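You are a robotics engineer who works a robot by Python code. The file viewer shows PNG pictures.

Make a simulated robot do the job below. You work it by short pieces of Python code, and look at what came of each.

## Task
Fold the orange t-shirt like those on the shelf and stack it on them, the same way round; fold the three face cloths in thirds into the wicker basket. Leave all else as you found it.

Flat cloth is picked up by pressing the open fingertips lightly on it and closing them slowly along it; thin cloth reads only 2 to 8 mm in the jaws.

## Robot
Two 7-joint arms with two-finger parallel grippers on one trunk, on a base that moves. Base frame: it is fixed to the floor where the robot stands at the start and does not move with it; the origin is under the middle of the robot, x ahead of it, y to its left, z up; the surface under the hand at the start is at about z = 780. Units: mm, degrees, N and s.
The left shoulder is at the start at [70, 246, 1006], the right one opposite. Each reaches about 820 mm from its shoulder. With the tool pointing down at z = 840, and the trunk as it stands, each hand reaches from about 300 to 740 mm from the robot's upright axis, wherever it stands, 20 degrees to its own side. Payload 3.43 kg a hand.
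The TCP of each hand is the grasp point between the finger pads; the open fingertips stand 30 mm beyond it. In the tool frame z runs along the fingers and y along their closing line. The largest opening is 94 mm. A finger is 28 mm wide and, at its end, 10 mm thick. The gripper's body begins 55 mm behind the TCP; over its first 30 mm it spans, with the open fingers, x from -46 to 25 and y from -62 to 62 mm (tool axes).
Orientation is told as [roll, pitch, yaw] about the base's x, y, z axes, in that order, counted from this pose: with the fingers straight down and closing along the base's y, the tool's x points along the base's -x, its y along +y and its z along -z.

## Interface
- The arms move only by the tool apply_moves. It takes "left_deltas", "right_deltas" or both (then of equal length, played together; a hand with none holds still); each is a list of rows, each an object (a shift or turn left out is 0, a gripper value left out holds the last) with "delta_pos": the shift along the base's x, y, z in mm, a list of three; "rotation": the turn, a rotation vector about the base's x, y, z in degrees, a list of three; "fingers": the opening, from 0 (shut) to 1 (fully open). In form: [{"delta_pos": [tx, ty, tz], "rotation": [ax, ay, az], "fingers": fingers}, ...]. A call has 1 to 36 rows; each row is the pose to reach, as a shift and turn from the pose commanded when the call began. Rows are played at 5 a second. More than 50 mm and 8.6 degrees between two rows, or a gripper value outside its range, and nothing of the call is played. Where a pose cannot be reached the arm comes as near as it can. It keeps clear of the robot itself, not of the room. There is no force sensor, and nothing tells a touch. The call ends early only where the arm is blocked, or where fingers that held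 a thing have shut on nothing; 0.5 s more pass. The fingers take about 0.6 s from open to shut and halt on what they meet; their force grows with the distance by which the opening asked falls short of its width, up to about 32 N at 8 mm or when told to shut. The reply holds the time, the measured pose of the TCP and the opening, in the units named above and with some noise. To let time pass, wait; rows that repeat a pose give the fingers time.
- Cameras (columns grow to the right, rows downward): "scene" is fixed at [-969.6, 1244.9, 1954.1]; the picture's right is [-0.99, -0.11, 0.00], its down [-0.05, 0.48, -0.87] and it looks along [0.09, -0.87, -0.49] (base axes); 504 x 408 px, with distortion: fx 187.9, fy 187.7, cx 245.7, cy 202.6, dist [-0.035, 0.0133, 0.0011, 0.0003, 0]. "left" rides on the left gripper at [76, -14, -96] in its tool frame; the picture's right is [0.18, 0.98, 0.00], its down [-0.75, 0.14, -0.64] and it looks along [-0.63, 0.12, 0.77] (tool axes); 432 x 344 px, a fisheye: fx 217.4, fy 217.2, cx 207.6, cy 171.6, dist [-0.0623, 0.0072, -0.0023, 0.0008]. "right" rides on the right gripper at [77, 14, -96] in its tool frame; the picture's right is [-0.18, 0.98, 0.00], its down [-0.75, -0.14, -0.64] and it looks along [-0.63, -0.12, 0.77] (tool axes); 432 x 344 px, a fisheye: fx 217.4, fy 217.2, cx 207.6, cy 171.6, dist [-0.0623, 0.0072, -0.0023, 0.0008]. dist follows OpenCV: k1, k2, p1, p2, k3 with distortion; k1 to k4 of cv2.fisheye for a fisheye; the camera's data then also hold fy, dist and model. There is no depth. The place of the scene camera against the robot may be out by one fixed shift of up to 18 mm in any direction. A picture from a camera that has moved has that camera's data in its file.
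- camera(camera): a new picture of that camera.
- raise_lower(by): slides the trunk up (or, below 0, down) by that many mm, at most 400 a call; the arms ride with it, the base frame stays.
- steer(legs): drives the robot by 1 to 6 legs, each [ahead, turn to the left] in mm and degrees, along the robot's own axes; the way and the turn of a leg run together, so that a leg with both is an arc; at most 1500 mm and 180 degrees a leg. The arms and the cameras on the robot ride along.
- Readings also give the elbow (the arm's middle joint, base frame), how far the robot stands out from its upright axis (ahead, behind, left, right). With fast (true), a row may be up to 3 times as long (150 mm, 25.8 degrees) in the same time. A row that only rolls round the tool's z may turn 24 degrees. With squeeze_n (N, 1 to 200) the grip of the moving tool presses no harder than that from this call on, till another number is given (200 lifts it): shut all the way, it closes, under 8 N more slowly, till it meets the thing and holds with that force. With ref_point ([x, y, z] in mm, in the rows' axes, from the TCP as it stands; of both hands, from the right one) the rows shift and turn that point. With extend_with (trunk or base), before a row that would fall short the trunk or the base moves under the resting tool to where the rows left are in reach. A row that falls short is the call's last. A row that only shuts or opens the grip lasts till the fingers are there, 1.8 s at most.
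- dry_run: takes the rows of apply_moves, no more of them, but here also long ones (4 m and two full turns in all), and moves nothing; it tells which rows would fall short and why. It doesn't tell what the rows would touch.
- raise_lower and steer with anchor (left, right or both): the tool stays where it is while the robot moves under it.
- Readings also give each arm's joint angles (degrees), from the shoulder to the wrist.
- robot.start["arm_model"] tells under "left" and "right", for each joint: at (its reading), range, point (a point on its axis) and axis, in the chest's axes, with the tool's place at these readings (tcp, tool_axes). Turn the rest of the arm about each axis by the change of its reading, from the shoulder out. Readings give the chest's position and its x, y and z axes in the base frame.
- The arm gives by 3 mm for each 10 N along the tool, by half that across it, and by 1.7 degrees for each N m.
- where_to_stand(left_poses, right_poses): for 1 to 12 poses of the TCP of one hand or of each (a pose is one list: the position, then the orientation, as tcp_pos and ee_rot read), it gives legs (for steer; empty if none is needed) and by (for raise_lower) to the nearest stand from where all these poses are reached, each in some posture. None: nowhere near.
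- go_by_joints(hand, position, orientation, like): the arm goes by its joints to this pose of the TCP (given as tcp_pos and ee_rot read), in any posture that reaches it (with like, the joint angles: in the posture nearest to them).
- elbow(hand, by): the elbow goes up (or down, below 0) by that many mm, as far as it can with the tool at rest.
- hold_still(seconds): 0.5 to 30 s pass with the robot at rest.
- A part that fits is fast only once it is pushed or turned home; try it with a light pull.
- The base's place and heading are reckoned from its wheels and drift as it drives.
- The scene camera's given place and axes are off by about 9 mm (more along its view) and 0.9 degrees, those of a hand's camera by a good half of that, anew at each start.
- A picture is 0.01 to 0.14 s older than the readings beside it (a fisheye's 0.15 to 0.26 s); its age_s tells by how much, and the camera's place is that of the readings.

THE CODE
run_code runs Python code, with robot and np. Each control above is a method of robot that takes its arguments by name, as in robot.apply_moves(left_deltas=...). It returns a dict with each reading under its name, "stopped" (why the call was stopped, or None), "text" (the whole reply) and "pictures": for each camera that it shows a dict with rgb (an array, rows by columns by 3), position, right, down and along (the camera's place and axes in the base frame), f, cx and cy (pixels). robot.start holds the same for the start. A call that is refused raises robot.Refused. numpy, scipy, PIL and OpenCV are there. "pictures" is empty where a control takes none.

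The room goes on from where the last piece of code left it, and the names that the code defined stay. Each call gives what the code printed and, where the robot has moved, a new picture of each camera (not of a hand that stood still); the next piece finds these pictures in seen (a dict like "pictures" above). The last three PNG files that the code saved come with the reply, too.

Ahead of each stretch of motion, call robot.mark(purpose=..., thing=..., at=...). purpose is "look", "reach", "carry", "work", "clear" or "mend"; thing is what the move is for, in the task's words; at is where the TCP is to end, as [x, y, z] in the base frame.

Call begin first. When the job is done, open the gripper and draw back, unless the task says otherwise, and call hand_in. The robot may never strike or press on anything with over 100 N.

Request:
begin()

```text
The code runs in /workdir/runs/start0.
clock: 0.0
left_tcp_pos: [476.7, 295.4, 1015.0]
left_ee_rot: [0.0, 0.0, 0.0]
left_opening: 94.0
left_joint angles: [164.6, -17.1, -21.7, 98.1, 48.0, -88.5, 2.0]
left_elbow: [171.0, 172.0, 1269.0]
right_tcp_pos: [354.0, -56.6, 957.2]
right_ee_rot: [0.0, 0.0, 0.1]
right_opening: 94.0
right_joint angles: [150.1, 26.2, 58.4, 119.1, -16.9, -84.6, 93.2]
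right_elbow: [218.0, -351.0, 1234.0]
trunk travel left (down, up): [-586.0, 254.0]
robot x, y, heading: [-0.6, -2.3, 0.0]
stands out: [520.0, 270.0, 360.0, 420.0]
chest position: [0.1, 0.0, 1006.4]
chest axes: [[1.0, 0.0, -0.0001], [0.0, 1.0, 0.0], [0.0001, 0.0, 1.0]]
at 0 s; pictures: scene, right, left
```

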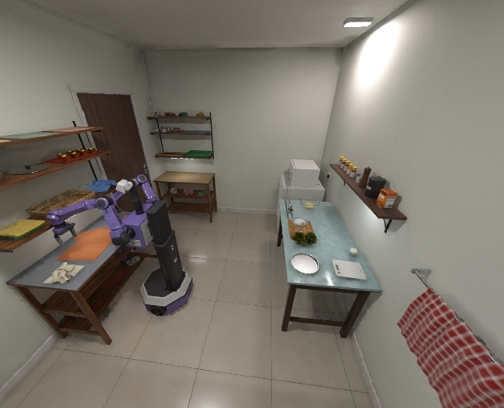

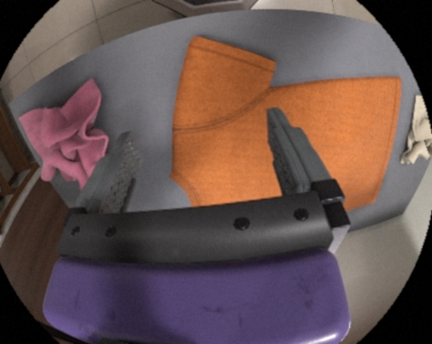

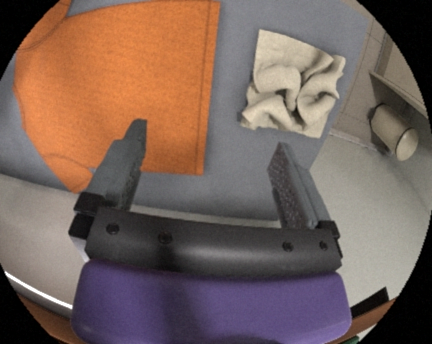

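```python
from PIL import Image
import cv2, json
st=robot.start
print(st.keys())
for k,p in st['pictures'].items():
    print(k,{a:(b if a!='rgb' else b.shape) for a,b in p.items()})
print(st['arm_model'])
def save(p,name,scale=3,crop=None):
    im=p['rgb'] if isinstance(p,dict) else p
    if crop: im=im[crop[1]:crop[3],crop[0]:crop[2]]
    im=cv2.resize(im,None,fx=scale,fy=scale,interpolation=cv2.INTER_CUBIC)
    Image.fromarray(im).save(name)
save(st['pictures']['scene'],'s.png',6,(0,100,220,350))
save(st['pictures']['left'],'l.png',3)
save(st['pictures']['right'],'r.png',3)
```

```text
dict_keys(['stopped', 'text', 'clock', 'left_tcp_pos', 'left_ee_rot', 'left_opening', 'left_joint angles', 'left_elbow', 'right_tcp_pos', 'right_ee_rot', 'right_opening', 'right_joint angles', 'right_elbow', 'trunk travel left (down, up)', 'robot x, y, heading', 'stands out', 'chest position', 'chest axes', 'pictures', 'arm_model'])
scene {'position': array([-969.6, 1244.9, 1954.1]), 'right': array([-0.9941, -0.1082,  0.    ]), 'down': array([-0.0526,  0.4829, -0.8741]), 'along': array([ 0.0946, -0.8689, -0.4858]), 'f': 187.9, 'cx': 245.7, 'cy': 202.6, 'fy': 187.7, 'dist': array([-0.035 ,  0.0133,  0.0011,  0.0003,  0.    ]), 'model': 'radial', 'age_s': 0.038, 'rgb': (408, 504, 3)}
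right {'position': array([ 277.6,  -43. , 1053.7]), 'right': array([ 1.809e-01,  9.835e-01, -9.000e-04]), 'down': array([ 0.7535, -0.138 ,  0.6428]), 'along': array([ 0.632 , -0.1169, -0.7661]), 'f': 217.4, 'cx': 207.6, 'cy': 171.6, 'fy': 217.2, 'dist': array([-0.0623,  0.0072, -0.0023,  0.0008]), 'model': 'fisheye', 'age_s': 0.223, 'rgb': (344, 432, 3)}
left {'position': array([ 400.7,  280.8, 1111.6]), 'right': array([-1.859e-01,  9.826e-01, -7.000e-04]), 'down': array([0.7536, 0.1431, 0.6416]), 'along': array([ 0.6306,  0.1187, -0.767 ]), 'f': 217.4, 'cx': 207.6, 'cy': 171.6, 'fy': 217.2, 'dist': array([-0.0623,  0.0072, -0.0023,  0.0008]), 'model': 'fisheye', 'age_s': 0.172, 'rgb': (344, 432, 3)}
{'left': {'at': [164.56, -17.09, -21.73, 98.05, 48.05, -88.5, 1.98], 'range': [[-66.0, 170.0], [-23.0, 147.0], [-147.0, 147.0], [2.0, 144.0], [-164.0, 164.0], [-164.0, 164.0], [-172.0, 172.0]], 'point': [[69.9, 177.1, 0.1], [69.9, 246.3, 0.1], [92.0, 220.8, 80.1], [170.9, 171.7, 262.6], [276.4, 206.5, 260.2], [476.5, 295.5, 198.8], [476.4, 295.5, 143.8]], 'axis': [[0.0, -1.0, 0.0], [-0.964, 0.0, 0.266], [-0.2543, 0.2938, -0.9214], [-0.2842, 0.888, 0.3616], [-0.8797, -0.3915, 0.27], [-0.0299, -0.8653, 0.5004], [0.0001, 0.0003, 1.0]], 'slides': [False, False, False, False, False, False, False], 'tcp': [476.4, 295.4, 8.8], 'tool_axes': [[-1.0, 0.0, 0.0001], [0.0, 1.0, -0.0003], [-0.0001, -0.0003, -1.0]]}, 'right': {'at': [150.14, 26.2, 58.44, 119.13, -16.86, -84.55, 93.17], 'range': [[-66.0, 170.0], [-23.0, 147.0], [-147.0, 147.0], [2.0, 144.0], [-164.0, 164.0], [-164.0, 164.0], [-172.0, 172.0]], 'point': [[69.9, -177.1, 0.1], [69.9, -246.3, 0.1], [108.7, -284.6, 67.7], [218.2, -351.4, 227.3], [275.7, -257.3, 214.0], [353.7, -56.6, 140.9], [353.7, -56.6, 85.9]], 'axis': [[0.0,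 -1.0, 0.0], [0.8673, 0.0, -0.4978], [0.4467, -0.4415, 0.7782], [-0.624, 0.4696, 0.6246], [0.3426, 0.8828, -0.3215], [0.8649, 0.049, -0.4996], [0.0007, -0.0004, -1.0]], 'slides': [False, False, False, False, False, False, False], 'tcp': [353.8, -56.6, -49.1], 'tool_axes': [[-1.0, -0.0015, -0.0007], [-0.0015, 1.0, -0.0004], [0.0007, -0.0004, -1.0]]}}
at 0 s; pictures: s.png, l.png, r.png
```

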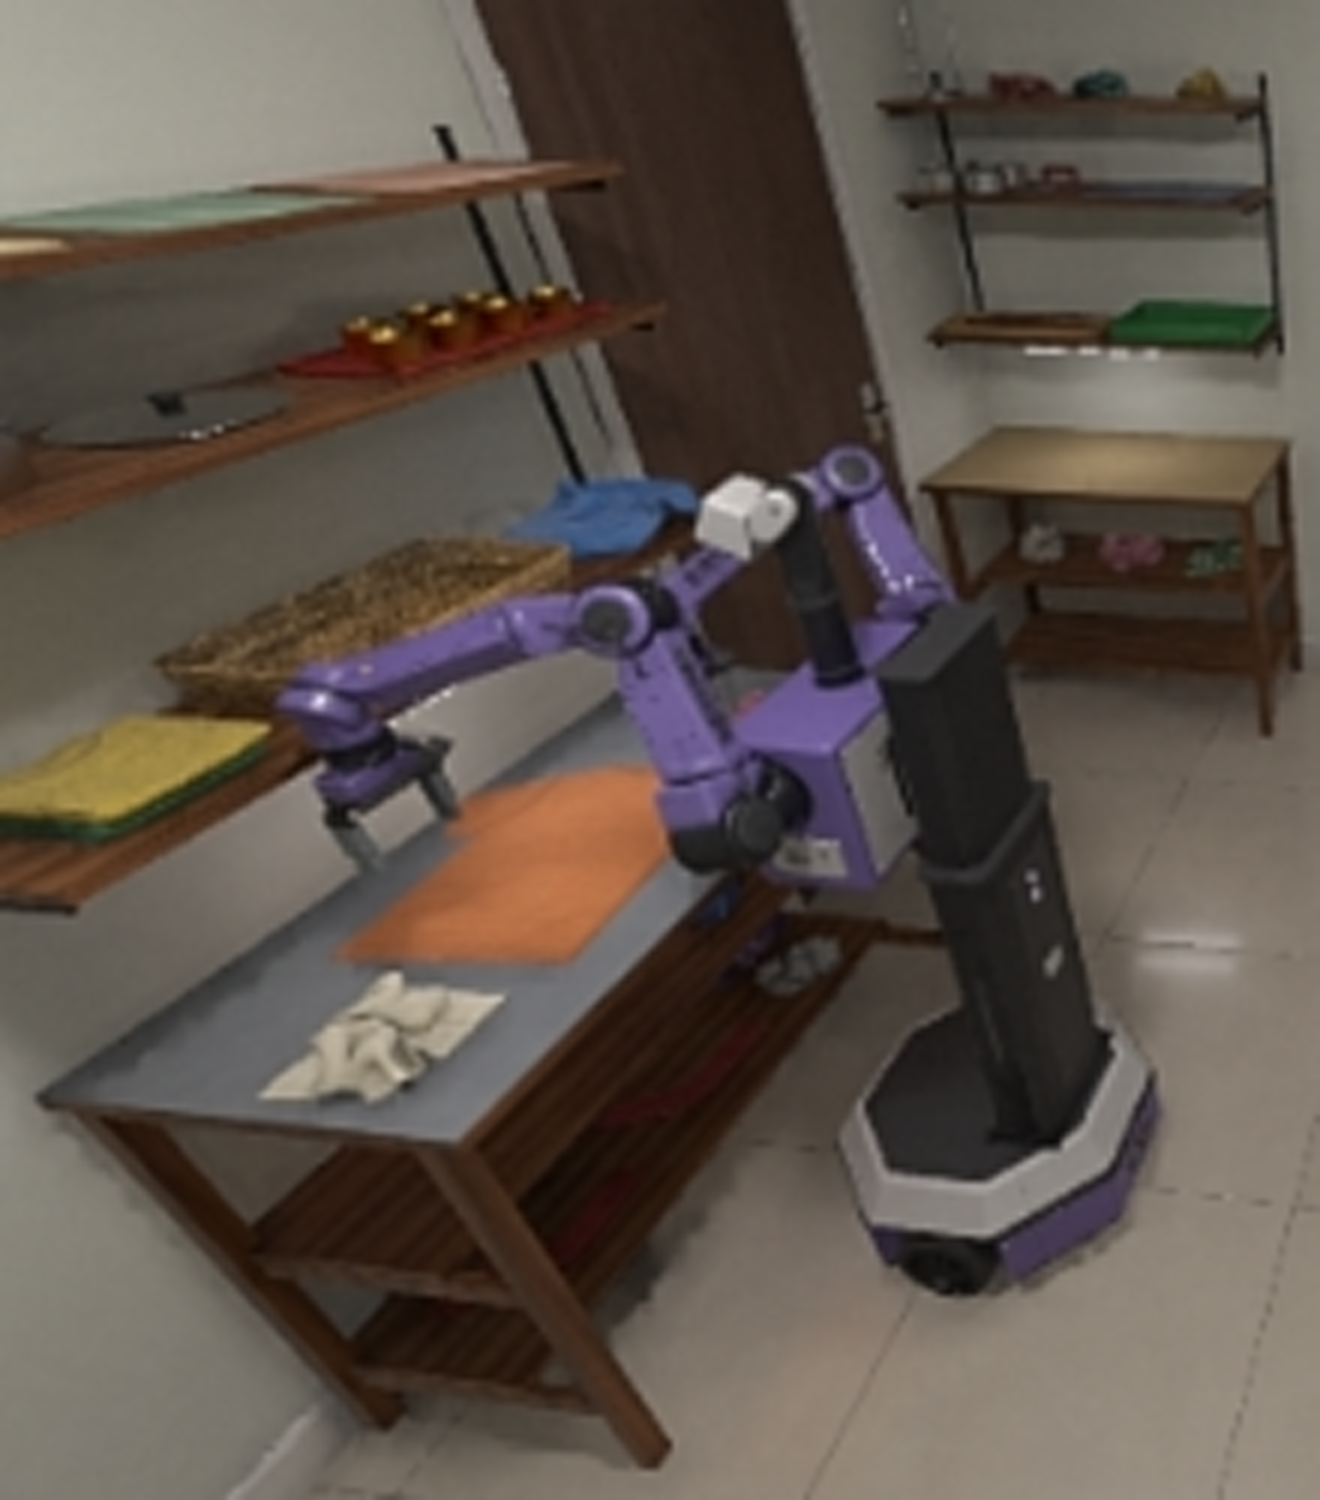

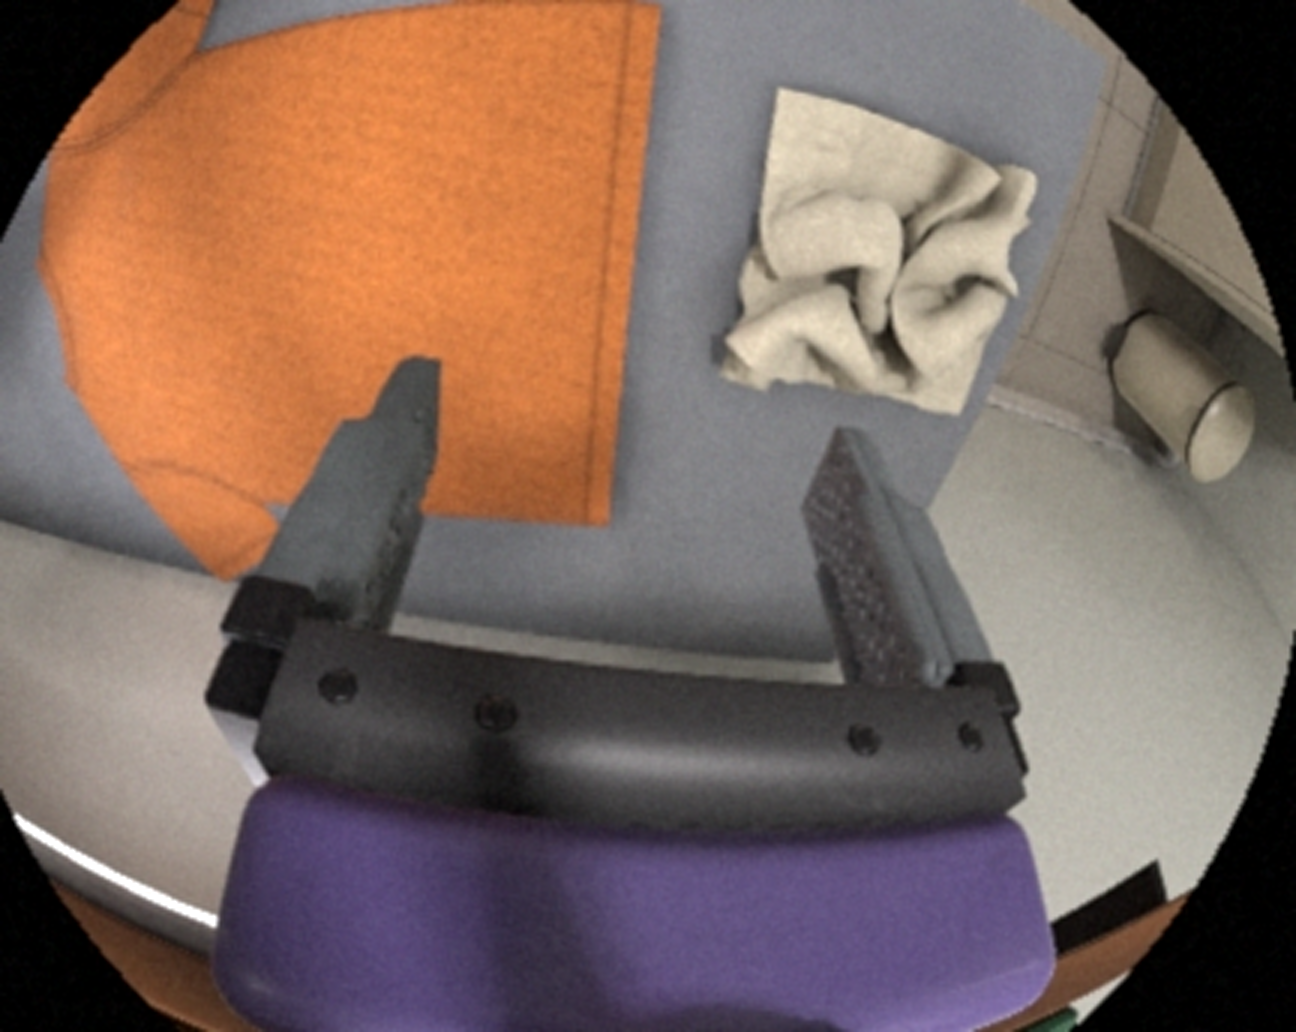

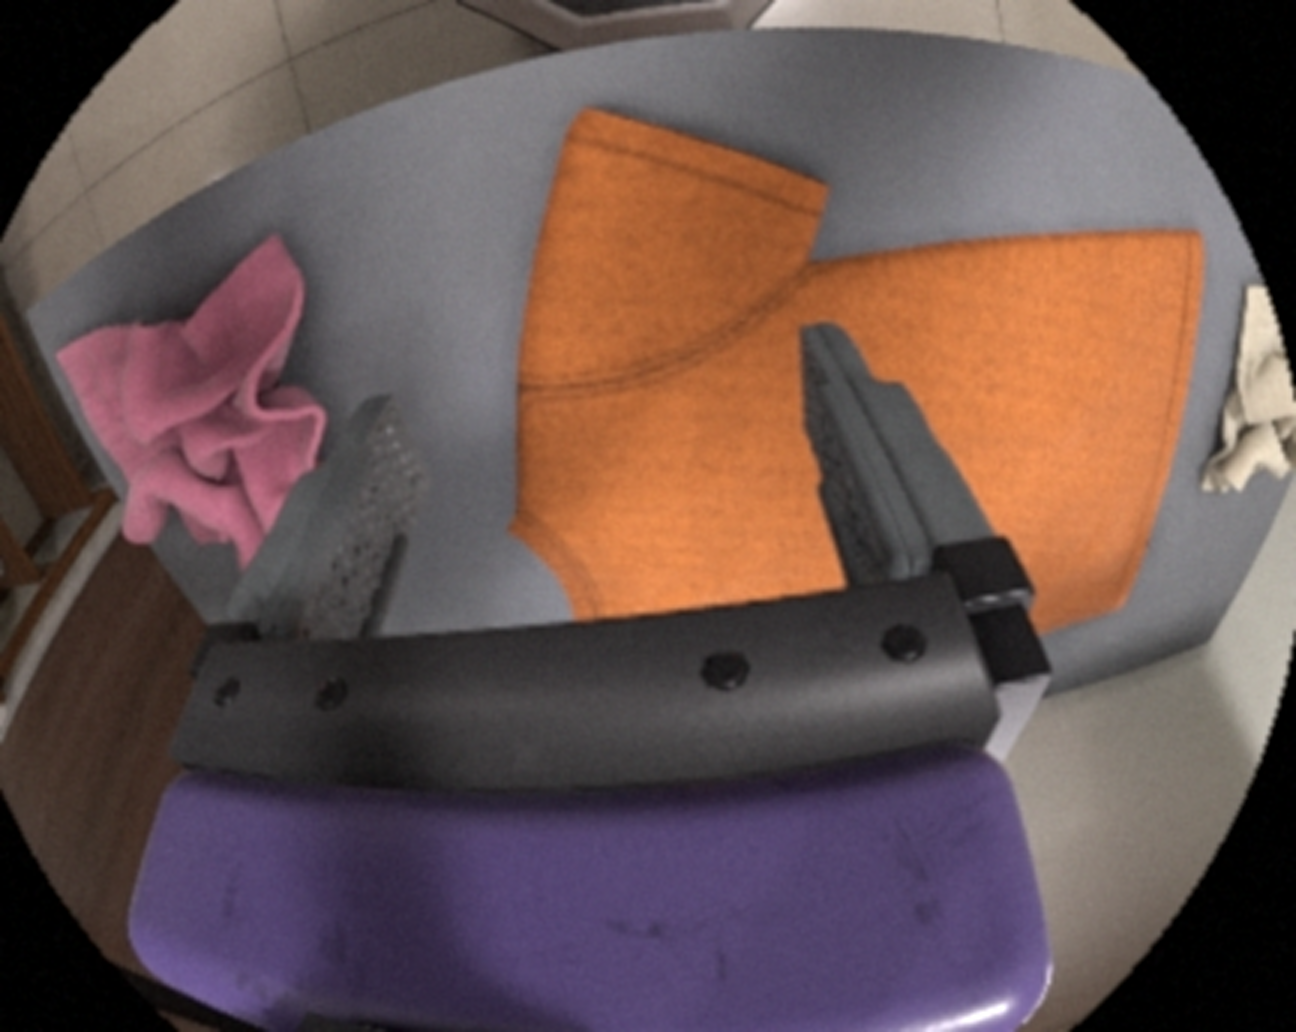

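```python
import datetime
lib = r'''
import numpy as np, cv2
from PIL import Image
from scipy.spatial.transform import Rotation as Rot
def save(p,name,scale=3,crop=None):
    im=p['rgb'] if isinstance(p,dict) else p
    if crop: im=im[crop[1]:crop[3],crop[0]:crop[2]]
    if scale!=1: im=cv2.resize(im,None,fx=scale,fy=scale,interpolation=cv2.INTER_CUBIC)
    Image.fromarray(im).save(name)
def axes(p):
    return np.array([p['right'],p['down'],p['along']],float)
def proj(p,P):
    P=np.asarray(P,float); sh=P.shape[:-1]; P=P.reshape(-1,3)
    c=(P-p['position'])@axes(p).T
    d=p['dist']
    if p['model']=='fisheye':
        r=np.hypot(c[:,0],c[:,1]); th=np.arctan2(r,c[:,2])
        td=th*(1+d[0]*th**2+d[1]*th**4+d[2]*th**6+d[3]*th**8)
        s=td/np.maximum(r,1e-9)
        u=p['f']*c[:,0]*s+p['cx']; v=p['fy']*c[:,1]*s+p['cy']
        bad=th>1.5
    else:
        z=np.maximum(c[:,2],1e-6)
        x=c[:,0]/z;y=c[:,1]/z;r2=x*x+y*y
        k=1+d[0]*r2+d[1]*r2**2+d[4]*r2**3
        xd=x*k+2*d[2]*x*y+d[3]*(r2+2*x*x); yd=y*k+d[2]*(r2+2*y*y)+2*d[3]*x*y
        u=p['f']*xd+p['cx']; v=p['fy']*yd+p['cy']; bad=c[:,2]<=0
    u[bad]=-1e4;v[bad]=-1e4
    return np.stack([u,v],-1).reshape(sh+(2,))
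def ray(p,u,v):
    K=np.array([[p['f'],0,p['cx']],[0,p['fy'],p['cy']],[0,0,1.]])
    d=np.array(p['dist'],float)
    if p['model']=='fisheye':
        x=(u-p['cx'])/p['f'];y=(v-p['cy'])/p['fy'];td=np.hypot(x,y);th=td
        for i in range(30):
            th=td/(1+d[0]*th**2+d[1]*th**4+d[2]*th**6+d[3]*th**8)
        c=np.array([np.sin(th)*x/max(td,1e-9),np.sin(th)*y/max(td,1e-9),np.cos(th)])
    else:
        q=cv2.undistortPointsIter(np.array([[[u,v]]],float),K,d,None,None,(3,50,1e-9))[0,0]
        c=np.array([q[0],q[1],1.])
    w=c@axes(p); return w/np.linalg.norm(w)
def hit(p,u,v,z=780,ax=2):
    r=ray(p,u,v); o=p['position']; return o+r*(z-o[ax])/r[ax]
def tri(obs):
    A=np.zeros((3,3));b=np.zeros(3);L=[]
    for p,u,v in obs:
        r=ray(p,u,v);M=np.eye(3)-np.outer(r,r);A+=M;b+=M@p['position'];L.append((M,p['position']))
    X=np.linalg.solve(A,b)
    return X,[round(float(np.linalg.norm(M@(X-o))),1) for M,o in L]
def top(p,xr=(150,850),yr=(-650,700),z=780,s=1.0,grid=50):
    # picture: up=+x, left=+y
    xs=np.arange(xr[1],xr[0],-1/s); ys=np.arange(yr[1],yr[0],-1/s)
    X,Y=np.meshgrid(xs,ys,indexing='ij')
    uv=proj(p,np.stack([X,Y,np.full_like(X,z)],-1)).astype(np.float32)
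    im=cv2.remap(p['rgb'],uv[...,0],uv[...,1],cv2.INTER_CUBIC)
    if grid: im=gridon(im,xr,yr,s,grid)
    return im
def gridon(im,xr,yr,s,grid=50):
    im=im.copy(); ov=im.copy()
    for x in range(int(np.ceil(xr[0]/grid))*grid,xr[1]+1,grid):
        r=int(round((xr[1]-x)*s)); cv2.line(ov,(0,r),(im.shape[1],r),(0,255,255),1)
    for y in range(int(np.ceil(yr[0]/grid))*grid,yr[1]+1,grid):
        c=int(round((yr[1]-y)*s)); cv2.line(ov,(c,0),(c,im.shape[0]),(0,255,255),1)
    im=cv2.addWeighted(ov,0.25,im,0.75,0)
    for x in range(int(np.ceil(xr[0]/grid))*grid,xr[1]+1,grid):
        r=int(round((xr[1]-x)*s)); cv2.putText(im,str(x),(2,r-2),0,0.4,(255,255,0),1,cv2.LINE_AA)
    for y in range(int(np.ceil(yr[0]/grid))*grid,yr[1]+1,grid):
        c=int(round((yr[1]-y)*s)); cv2.putText(im,str(y),(c+2,12),0,0.4,(255,255,0),1,cv2.LINE_AA)
    return im
'''
open('lib.py','w').write(lib); exec(lib)
P0=st['pictures']
save(top(P0['left']),'tl.png',1)
save(top(P0['right']),'tr.png',1)
# averaged scene
sc=[robot.camera(camera='scene')['pictures']['scene'] for i in range(8)]
S=dict(sc[0]); S['rgb']=np.mean([s['rgb'] for s in sc],0).astype(np.uint8)
save(S,'s.png',10,(0,160,130,300))
```

```text
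at 0 s; pictures: tl.png, tr.png, s.png
```

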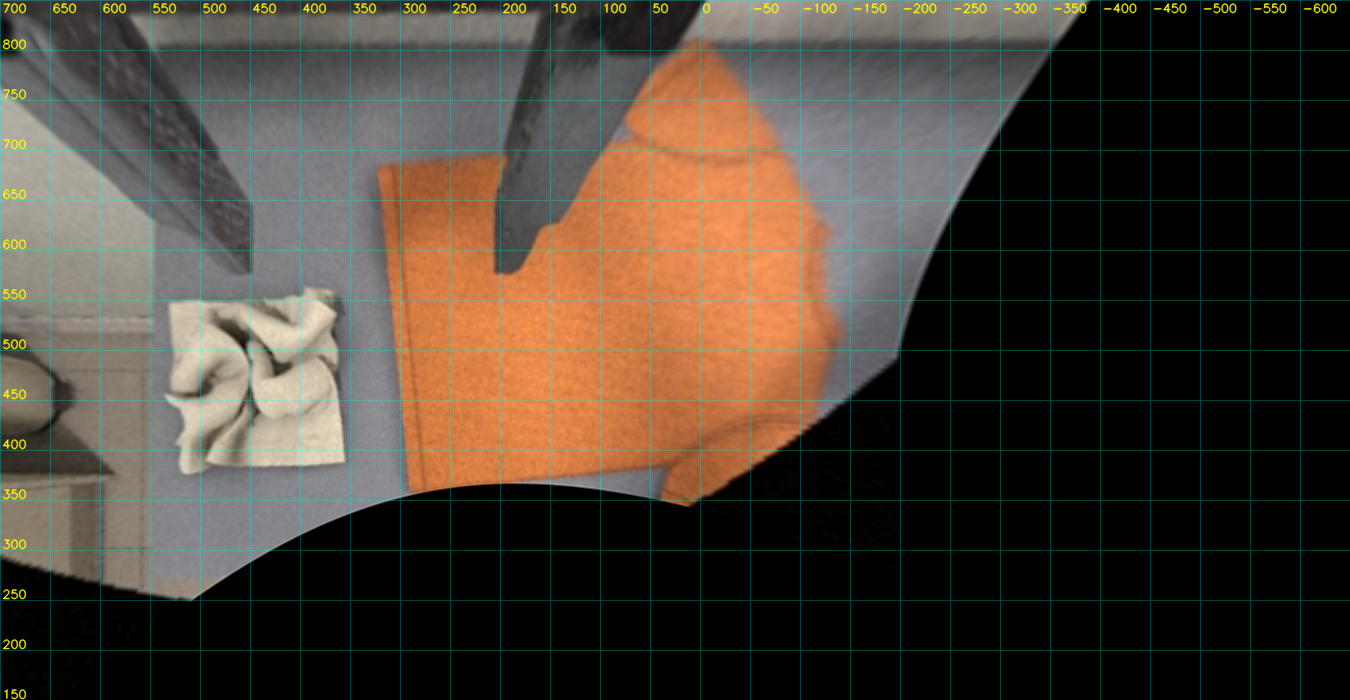

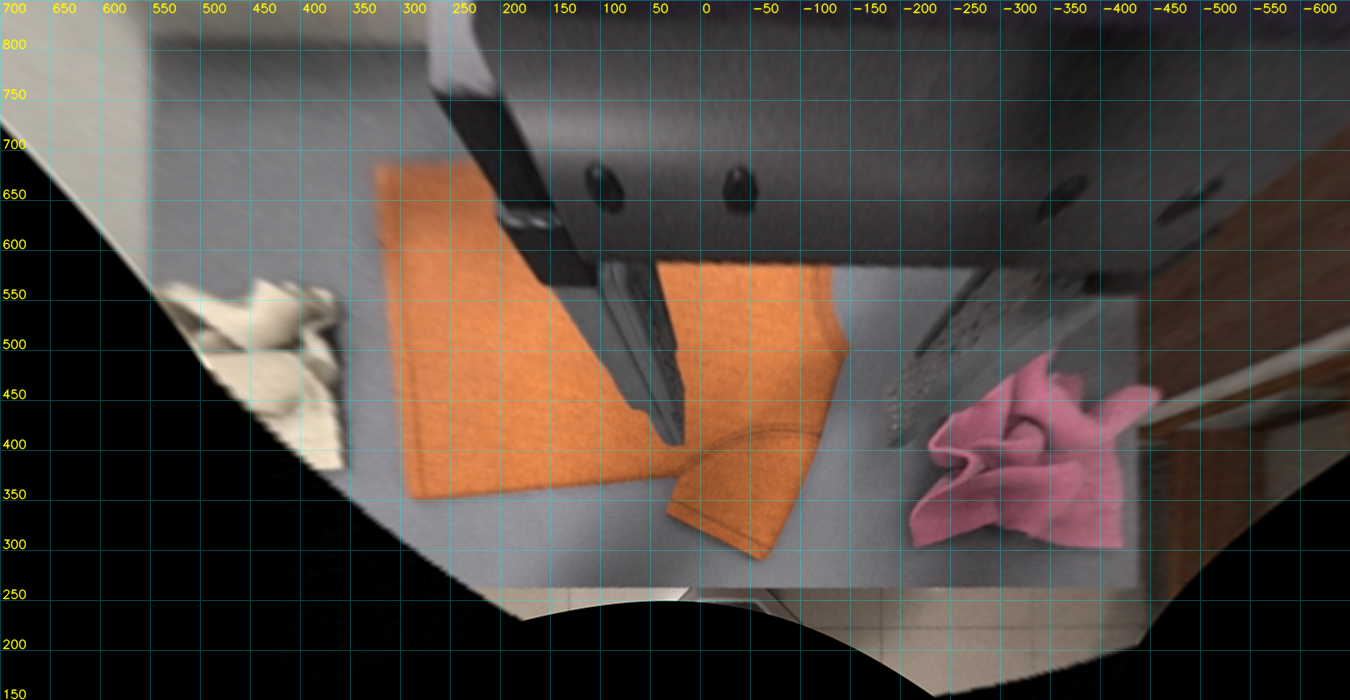

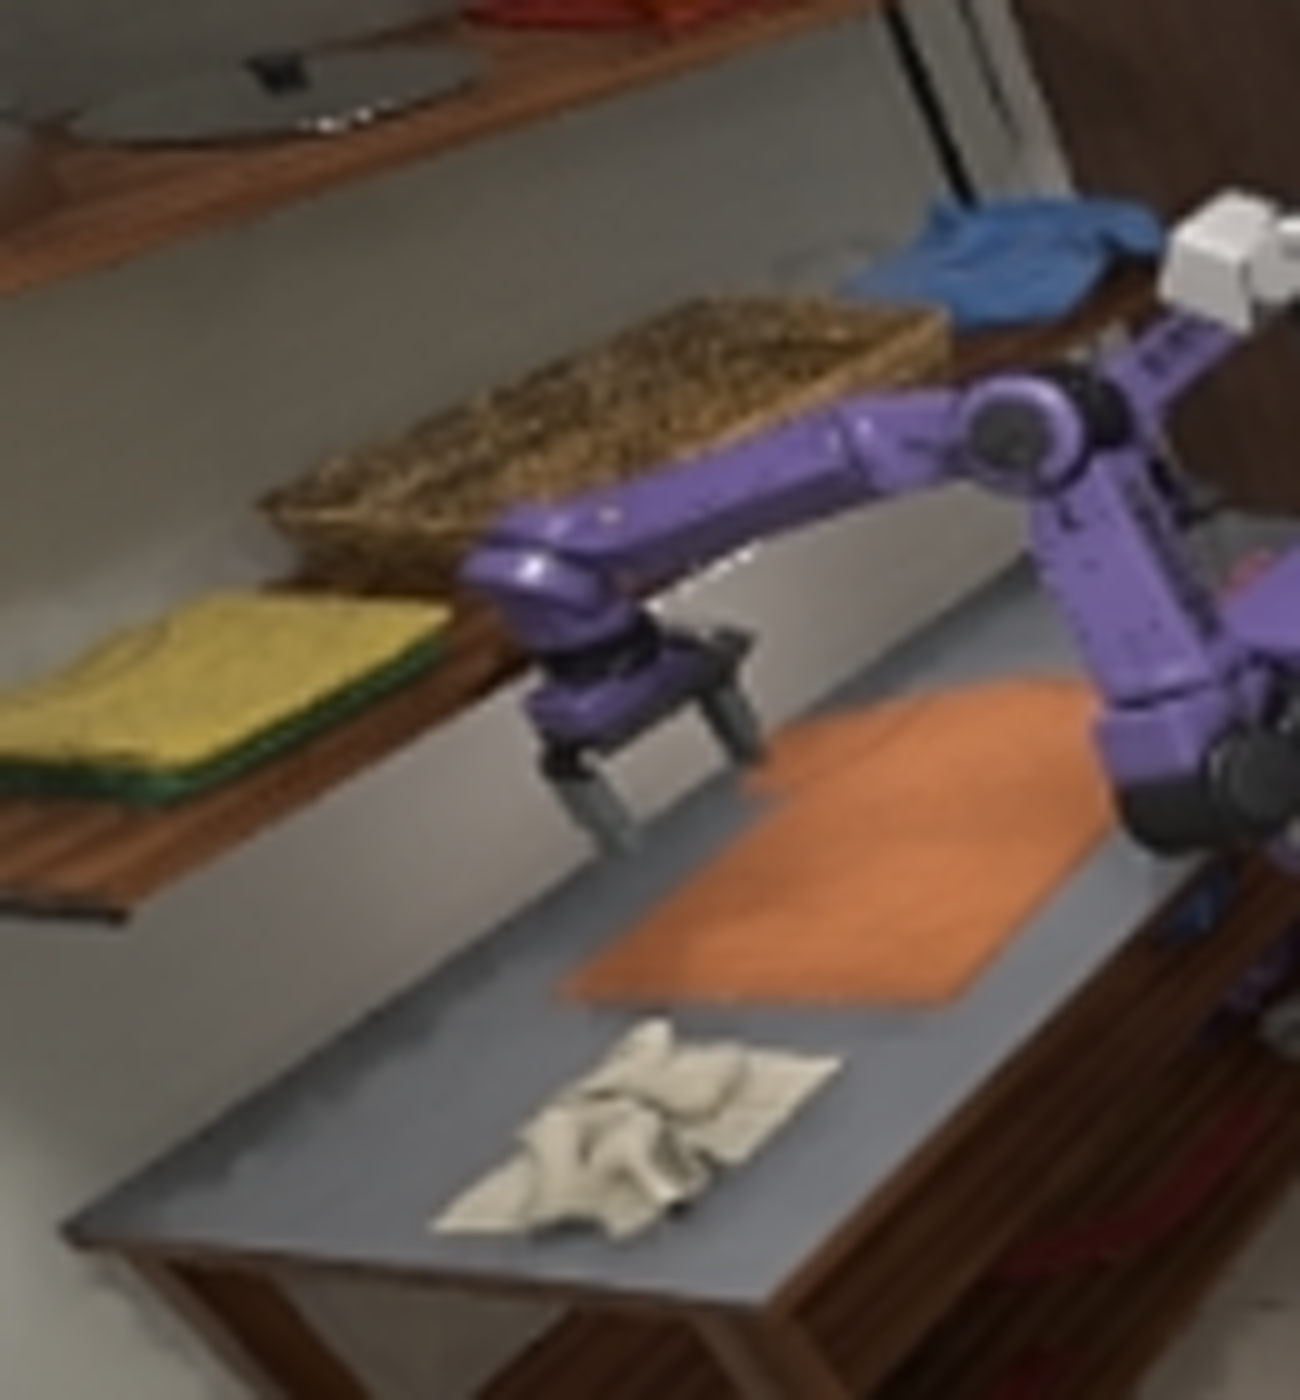

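```python
def sp(u,v,sc=10,x0=0,y0=160): return (u+0.5)/sc-0.5+x0,(v+0.5)/sc-0.5+y0
for n,(u,v) in dict(tabNL=(765,1310),tabFL=(65,1230),hemN=(960,1003),hemF=(555,995),crem=(843,1060),crem2=(432,1228)).items():
    print(n,hit(S,*sp(u,v)).round())
L=P0['left'];R=P0['right']
print(tri([(S,*sp(960,1003)),(R,1200/3,233/3)]))
print(tri([(S,*sp(555,995)),(L,610/3,525/3),(R,1127/3,603/3)]))
print(tri([(L,778/3,88/3),(R,1247/3,286/3)]))
print(tri([(L,200/3,52/3),(R,808/3,264/3)]))
print(tri([(L,40/3,262/3),(R,510/3,527/3)]))
for z in (1100,1125,1150,1175,1200,1225):
    print(z,'shelfFL',hit(S,*sp(128,912),z).round(),'edge',hit(S,*sp(520,660),z).round(),hit(S,*sp(1160,300),z).round(), 'L',hit(L,1190/3,900/3,z).round(),hit(L,150/3,1000/3,z).round())
ls=[robot.camera(camera='left')['pictures']['left'] for i in range(4)]
L=dict(ls[0]); L['rgb']=np.mean([s['rgb'] for s in ls],0).astype(np.uint8)
save(L,'l.png',3)
save(S,'s2.png',6,(0,110,130,270))
```

```text
tabNL [314. 545. 780.]
tabFL [886. 538. 780.]
hemN [408. 266. 780.]
hemF [761. 297. 780.]
crem [454. 333. 780.]
crem2 [621. 511. 780.]
(array([361.53181501, 284.38260461, 798.81934111]), [17.2, 17.2])
(array([683.02308473, 326.27779129, 799.26104307]), [28.2, 12.2, 16.4])
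(array([386.01846155, 357.45781795, 779.785706  ]), [3.4, 3.4])
(array([382.19304069,  25.81313644, 764.5458871 ]), [2.0, 2.0])
(array([ 519.75634541, -158.01488898,  759.6867875 ]), [2.0, 2.0])
1100 shelfFL [ 639.  519. 1100.] edge [ 669.  246. 1100.] [ 638. -423. 1100.] L [20627. 34173.  1100.] [ 268.  352. 1100.]
1125 shelfFL [ 591.  541. 1125.] edge [ 621.  275. 1125.] [ 591. -374. 1125.] L [-22964. -38871.   1125.] [ 554.  198. 1125.]
1150 shelfFL [ 544.  562. 1150.] edge [ 573.  305. 1150.] [ 544. -325. 1150.] L [ -66554. -111916.    1150.] [ 841.   45. 1150.]
1175 shelfFL [ 497.  583. 1175.] edge [ 525.  334. 1175.] [ 497. -276. 1175.] L [-110144. -184960.    1175.] [1127. -109. 1175.]
1200 shelfFL [ 450.  604. 1200.] edge [ 477.  363. 1200.] [ 450. -228. 1200.] L [-153734. -258005.    1200.] [1413. -263. 1200.]
1225 shelfFL [ 403.  626. 1225.] edge [ 429.  392. 1225.] [ 403. -179. 1225.] L [-197325. -331049.    1225.] [1700. -417. 1225.]
at 0 s; pictures: l.png, s2.png
```

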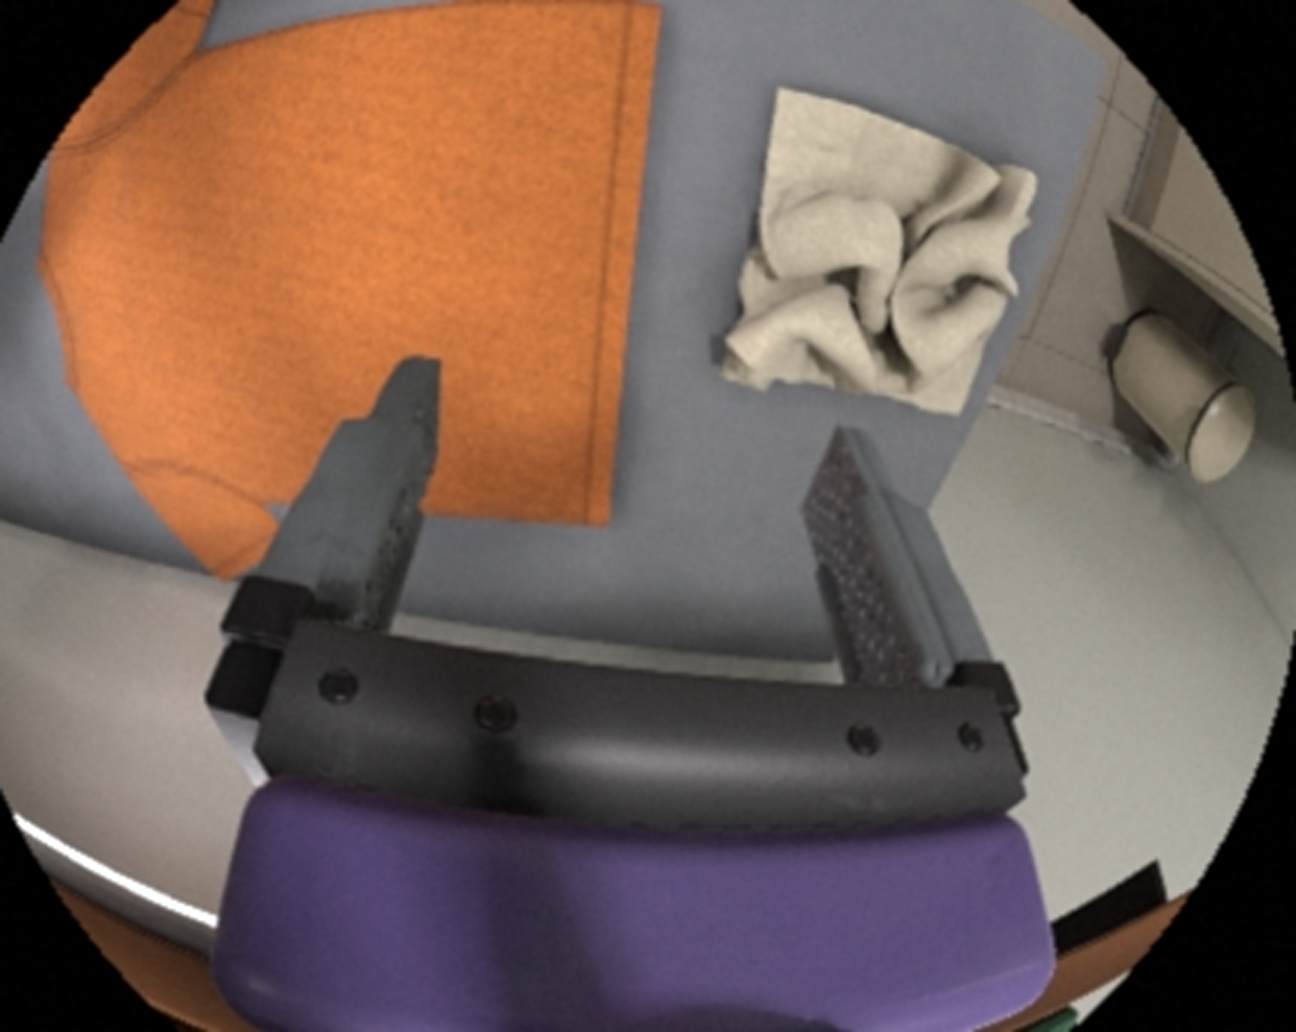

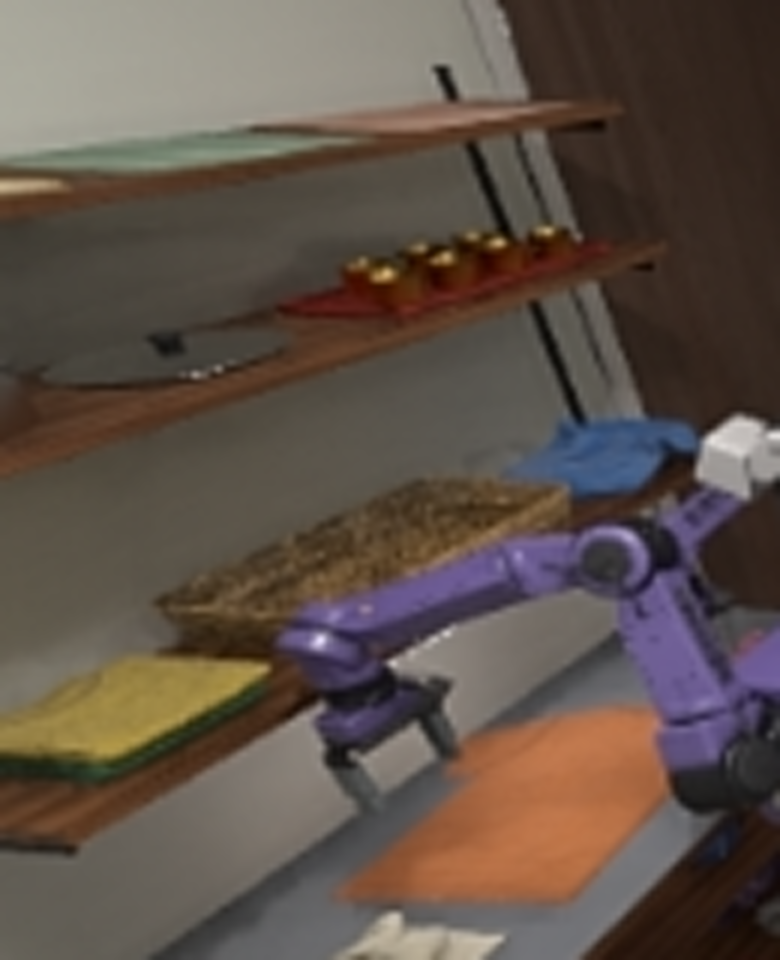

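```python
from scipy.optimize import least_squares
pts=[((262,548,780),sp(765,1310)),((810,548,780),sp(65,1230)),((355,293,782),sp(960,1003)),((683,325,782),sp(555,995)),
((387,357,783),sp(843,1060)),((548,531,783),sp(432,1228)),((476.7,347,985),sp(628,852)),((476.7,243,985),sp(752,762)),
((218,-351,1234),((850+.5)/6-.5,(468+.5)/6-.5+100))]
def adj(p,x):
    q=dict(p);Rm=Rot.from_rotvec(np.radians(x[:3]))
    for k in('right','down','along'): q[k]=Rm.apply(p[k])
    q['position']=p['position']+x[3:6]; return q
def res(x):
    q=adj(S,x); w=[1,1,1,1,1,1,1,1,.3]
    return np.r_[np.concatenate([(proj(q,np.array(P,float))-uv)*k/0.5 for (P,uv),k in zip(pts,w)]),x[:3]/1.0,x[3:]/12]
r=least_squares(res,np.zeros(6));print(r.x,r.fun.round(1)); xs_=r.x
S2=adj(S,xs_)
for z in (1100,1115,1130,1145):
    print(z,'shelfFL',hit(S2,*sp(128,912),z).round(),'edge',hit(S2,*sp(520,660),z).round())
def s6(u,v): return sp(u,v,6,0,110)
for x in (520,540,560,580):
    print(x,'sh2',hit(S2,*s6(662,246),x,0).round(),hit(S2,*s6(5,462),x,0).round(),'sh3',hit(S2,*s6(618,106),x,0).round(),hit(S2,*s6(5,208),x,0).round())
for n,(u,v,z) in dict(stNL=(165,800,1135),stNRt=(450,608,1165),stFRt=(205,595,1165),baskFL=(262,510,1220),baskFR=(700,298,1220),baskNR=(945,312,1220),blue1=(960,325,1140),blue2=(1160,240,1140),blue3=(845,290,1140)).items():
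    print(n,hit(S2,*sp(u,v),z).round())
```

```text
[  0.56591103   0.72063423  -0.09601465   0.12927785 -19.12633606
 -10.76964432] [ 1.9 -1.9  0.6 -0.9 -2.8  0.7 -1.2  0.8  0.1  0.7 -0.7  1.4  0.7 -0.3
  0.9 -0.4  0.   0.7  0.6  0.7 -0.1  0.  -1.6 -0.9]
1100 shelfFL [ 558.  537. 1100.] edge [ 581.  279. 1100.]
1115 shelfFL [ 530.  550. 1115.] edge [ 553.  296. 1115.]
1130 shelfFL [ 503.  562. 1130.] edge [ 526.  313. 1130.]
1145 shelfFL [ 476.  574. 1145.] edge [ 498.  330. 1145.]
520 sh2 [ 520. -421. 1483.] [ 520.  422. 1488.] sh3 [ 520. -427. 1695.] [ 520.  312. 1701.]
540 sh2 [ 540. -443. 1477.] [ 540.  411. 1482.] sh3 [ 540. -449. 1692.] [ 540.  299. 1697.]
560 sh2 [ 560. -466. 1471.] [ 560.  400. 1476.] sh3 [ 560. -471. 1688.] [ 560.  287. 1694.]
580 sh2 [ 580. -488. 1465.] [ 580.  389. 1470.] sh3 [ 580. -494. 1685.] [ 580.  275. 1691.]
stNL [ 590.  477. 1135.]
stNRt [ 573.  303. 1165.]
stFRt [ 763.  309. 1165.]
baskFL [ 723.  277. 1220.]
baskFR [ 737.  -78. 1220.]
baskNR [ 496.  -79. 1220.]
blue1 [ 621. -199. 1140.]
blue2 [ 570. -406. 1140.]
blue3 [ 798. -256. 1140.]
at 0 s; pictures: none, as the robot has not moved
```

```python
lib2=r'''
AM=robot.start['arm_model']
R0=np.diag([-1.,1,-1])
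def rpy2R(rpy): return Rot.from_euler('xyz',rpy,degrees=True)
def toolR(rpy): return rpy2R(rpy).as_matrix()@R0
def fk(hand,q,chest=np.array([0,0,1006.4])):
    m=AM[hand];Rm=np.eye(3);t=np.zeros(3);P=[]
    for i in range(7):
        p=np.array(m['point'][i]);a=np.array(m['axis'][i]);a=a/np.linalg.norm(a)
        P.append(Rm@p+t)
        Ri=Rot.from_rotvec(a*np.radians(q[i]-m['at'][i])).as_matrix()
        t=t+Rm@(p-Ri@p);Rm=Rm@Ri
    tcp=Rm@np.array(m['tcp'])+t; T=Rm@np.array(m['tool_axes']).T
    return np.array(P)+chest,tcp+chest,T
'''
open('lib2.py','w').write(lib2); exec(lib2)
print(fk('left',st['left_joint angles']))
r=robot.dry_run(left_deltas=[{'delta_pos':[-60,60,100],'rotation':[0,0,0]},{'delta_pos':[-40,100,380],'rotation':[0,-25,0]}])
print(r)
r=robot.dry_run(right_deltas=[{'delta_pos':[0,-100,200],'rotation':[0,0,0]},{'delta_pos':[80,-100,440],'rotation':[0,-25,0]}])
print(r)
print(st['text'])
```

```text
(array([[  69.9       ,  177.1       , 1006.5       ],
       [  69.9       ,  246.3       , 1006.5       ],
       [  91.94296292,  220.78551478, 1086.51111691],
       [ 170.71764637,  171.63738218, 1269.0522912 ],
       [ 276.22451151,  206.41435827, 1266.62055457],
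       [ 476.32931461,  295.35859178, 1205.15543357],
       [ 476.19784822,  295.38917267, 1150.15550829]]), array([ 476.12058831,  295.36412941, 1015.15549568]), array([[-9.99999774e-01,  1.00021159e-04, -6.72251470e-04],
       [ 9.98195853e-05,  1.00000001e+00,  2.55244972e-04],
       [ 6.72276936e-04,  2.55177787e-04, -9.99999791e-01]]))
{'stopped': None, 'text': "left hand would fall short: row 1, 2 (row 1: the arm would meet the robot's body; short by 23.0 mm and 0.0 degrees; the last pose is in reach with the trunk moved by 100.0 mm; with extend_with the robot looks for a place from which the rows are in reach)", 'left hand would fall short': "row 1, 2 (row 1: the arm would meet the robot's body; short by 23.0 mm and 0.0 degrees; the last pose is in reach with the trunk moved by 100.0 mm; with extend_with the robot looks for a place from which the rows are in reach)", 'pictures': {}}
{'stopped': None, 'text': 'right hand would fall short: row 2 (row 2: joint 6 at its end (1 is at the shoulder); short by 19.0 mm and 2.0 degrees; the last pose is in reach with the trunk moved by 100.0 mm; with extend_with the robot looks for a place from which the rows are in reach)', 'right hand would fall short': 'row 2 (row 2: joint 6 at its end (1 is at the shoulder); short by 19.0 mm and 2.0 degrees; the last pose is in reach with the trunk moved by 100.0 mm; with extend_with the robot looks for a place from which the rows are in reach)', 'pictures': {}}
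clock: 0.0
left_tcp_pos: [476.7, 295.4, 1015.0]
left_ee_rot: [0.0, 0.0, 0.0]
left_opening: 94.0
left_joint angles: [164.6, -17.1, -21.7, 98.1, 48.0, -88.5, 2.0]
left_elbow: [171.0, 172.0, 1269.0]
right_tcp_pos: [354.0, -56.6, 957.2]
right_ee_rot: [0.0, 0.0, 0.1]
right_opening: 94.0
right_joint angles: [150.1, 26.2, 58.4, 119.1, -16.9, -84.6, 93.2]
right_elbow: [218.0, -351.0, 1234.0]
trunk travel left (down, up): [-586.0, 254.0]
robot x, y, heading: [-0.6, -2.3, 0.0]
stands out: [520.0, 270.0, 360.0, 420.0]
chest position: [0.1, 0.0, 1006.4]
chest axes: [[1.0, 0.0, -0.0001], [0.0, 1.0, 0.0], [0.0001, 0.0, 1.0]]
at 0 s; pictures: scene
```

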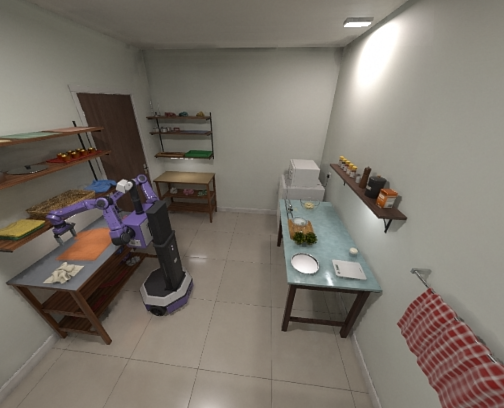

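```python
lib3=r'''
from scipy.spatial.transform import Slerp
CMD={}
LAST={}
def sync(r,hands=('left','right')):
    for h in hands:
        CMD[h]=dict(p=np.array(r[h+'_tcp_pos'],float),R=rpy2R(r[h+'_ee_rot']),g=CMD.get(h,{}).get('g',1.0))
def show(r):
    LAST.update({k:v for k,v in r.items() if k!='pictures'})
    print('t',r.get('clock'),'stopped',r.get('stopped'),'chest',r.get('chest position'),'base',r.get('robot x, y, heading'))
    for h in('left','right'):
        if h+'_tcp_pos' in r: print(' ',h,r[h+'_tcp_pos'],r[h+'_ee_rot'],'open',r[h+'_opening'],'q',r[h+'_joint angles'],'el',r[h+'_elbow'])
    extra=[l for l in r['text'].split('\n') if not l.startswith(('clock','left_','right_','trunk travel','robot x','stands','chest'))]
    if extra: print(' ',extra)
def O(yaw=0,tilt=0,roll=0,spin=0):
    # spin about the tool's own axis, then roll about x, tilt (fingers forward) about y, then yaw about z
    return Rot.from_euler('z',yaw,degrees=True)*Rot.from_euler('y',-tilt,degrees=True)*Rot.from_euler('x',roll,degrees=True)*Rot.from_euler('z',spin,degrees=True)
def W(p=None,R=None,g=None): return dict(p=None if p is None else np.array(p,float),R=R,g=g)
def fill(h,wps):
    out=[dict(CMD[h])]
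    for w in wps:
        out.append({k:(out[-1][k] if w[k] is None else w[k]) for k in 'pRg'})
    return out
def interp(a,b,t):
    return dict(p=a['p']+(b['p']-a['p'])*t,R=Rot.from_rotvec((b['R']*a['R'].inv()).as_rotvec()*t)*a['R'],g=a['g']+(b['g']-a['g'])*t)
def plan(left=None,right=None,step=45,astep=8.2,ns=None):
    H={h:fill(h,w) for h,w in(('left',left),('right',right)) if w is not None}
    nseg=max(len(v) for v in H.values())-1
    for v in H.values():
        while len(v)<nseg+1: v.append(v[-1])
    out={h:[] for h in H}
    for i in range(nseg):
        s=step[i] if hasattr(step,'__len__') else step
        n=1
        for v in H.values():
            n=max(n,int(np.ceil(np.linalg.norm(v[i+1]['p']-v[i]['p'])/s-1e-6)),int(np.ceil(np.degrees((v[i+1]['R']*v[i]['R'].inv()).magnitude())/astep-1e-6)))
        if ns is not None and ns[i]: n=max(n,ns[i])
        for h,v in H.items():
            out[h]+=[interp(v[i],v[i+1],(k+1)/n) for k in range(n)]
    return out
def torows(h,poses,base=None):
    c=base or CMD[h]
    return [dict(delta_pos=[float(x) for x in (w['p']-c['p'])],rotation=[float(x) for x in np.degrees((w['R']*c['R'].inv()).as_rotvec())],fingers=float(np.clip(w['g'],0,1))) for w in poses]
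def dry(pl):
    n=len(next(iter(pl.values())))
    idx=list(range(n)) if n<=36 else [int(round(x)) for x in np.linspace(0,n-1,36)]
    r=robot.dry_run(**{h+'_deltas':torows(h,[v[i] for i in idx]) for h,v in pl.items()})
    print('dry',n,'rows:',r['text']); return 'fall short' not in r['text']
def play(pl,**kw):
    n=len(next(iter(pl.values())))
    for i in range(0,n,36):
        r=robot.apply_moves(**{h+'_deltas':torows(h,v[i:i+36]) for h,v in pl.items()},**kw)
        for h,v in pl.items(): CMD[h]=dict(v[i:i+36][-1])
        bad=[h for h in pl if np.linalg.norm(np.array(r[h+'_tcp_pos'])-CMD[h]['p'])>12]
        if r['stopped'] or bad:
            show(r); sync(r,list(pl)); raise RuntimeError('stopped: %s %s'%(r['stopped'],bad))
    show(r); return r
def trunk(by,**kw):
    r=robot.raise_lower(by=by,**kw); show(r); sync(r); return r
def cam(h,n=3):
    ps=[robot.camera(camera=h)['pictures'][h] for i in range(n)]
    p=dict(ps[-1]); p['rgb']=np.mean([s['rgb'] for s in ps],0).astype(np.uint8)
    for k in ('position','right','down','along'): p[k]=np.mean([s[k] for s in ps],0)
    if h=='scene': p=adj(p,xs_)
    return p
def upr(p,name,scale=3):
    save(np.ascontiguousarray(p['rgb'][::-1,::-1]),name,scale)
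'''
open('lib3.py','w').write(lib3); exec(lib3)
sync(st)
pl=plan(left=[W((470,375,1050),O(0,25))],right=[W((460,-130,1060),O(0,25))])
if dry(pl):
    robot.mark(purpose='look',thing='folded t-shirts on the shelf and the wicker basket',at=[470,375,1300])
    r=play(pl)
    Pa={h:r['pictures'][h] for h in r['pictures']}
    r=trunk(250)
    L1=cam('left');R1=cam('right')
    upr(L1,'l.png');upr(R1,'r.png')
```

```text
dry 4 rows: left hand would fall short: row 3, 4 (row 3: the arm would meet the robot's body; short by 14.0 mm and 4.0 degrees; another posture of the arm reaches the last pose; with extend_with the robot looks for a place from which the rows are in reach)
at 0 s; pictures: scene
```

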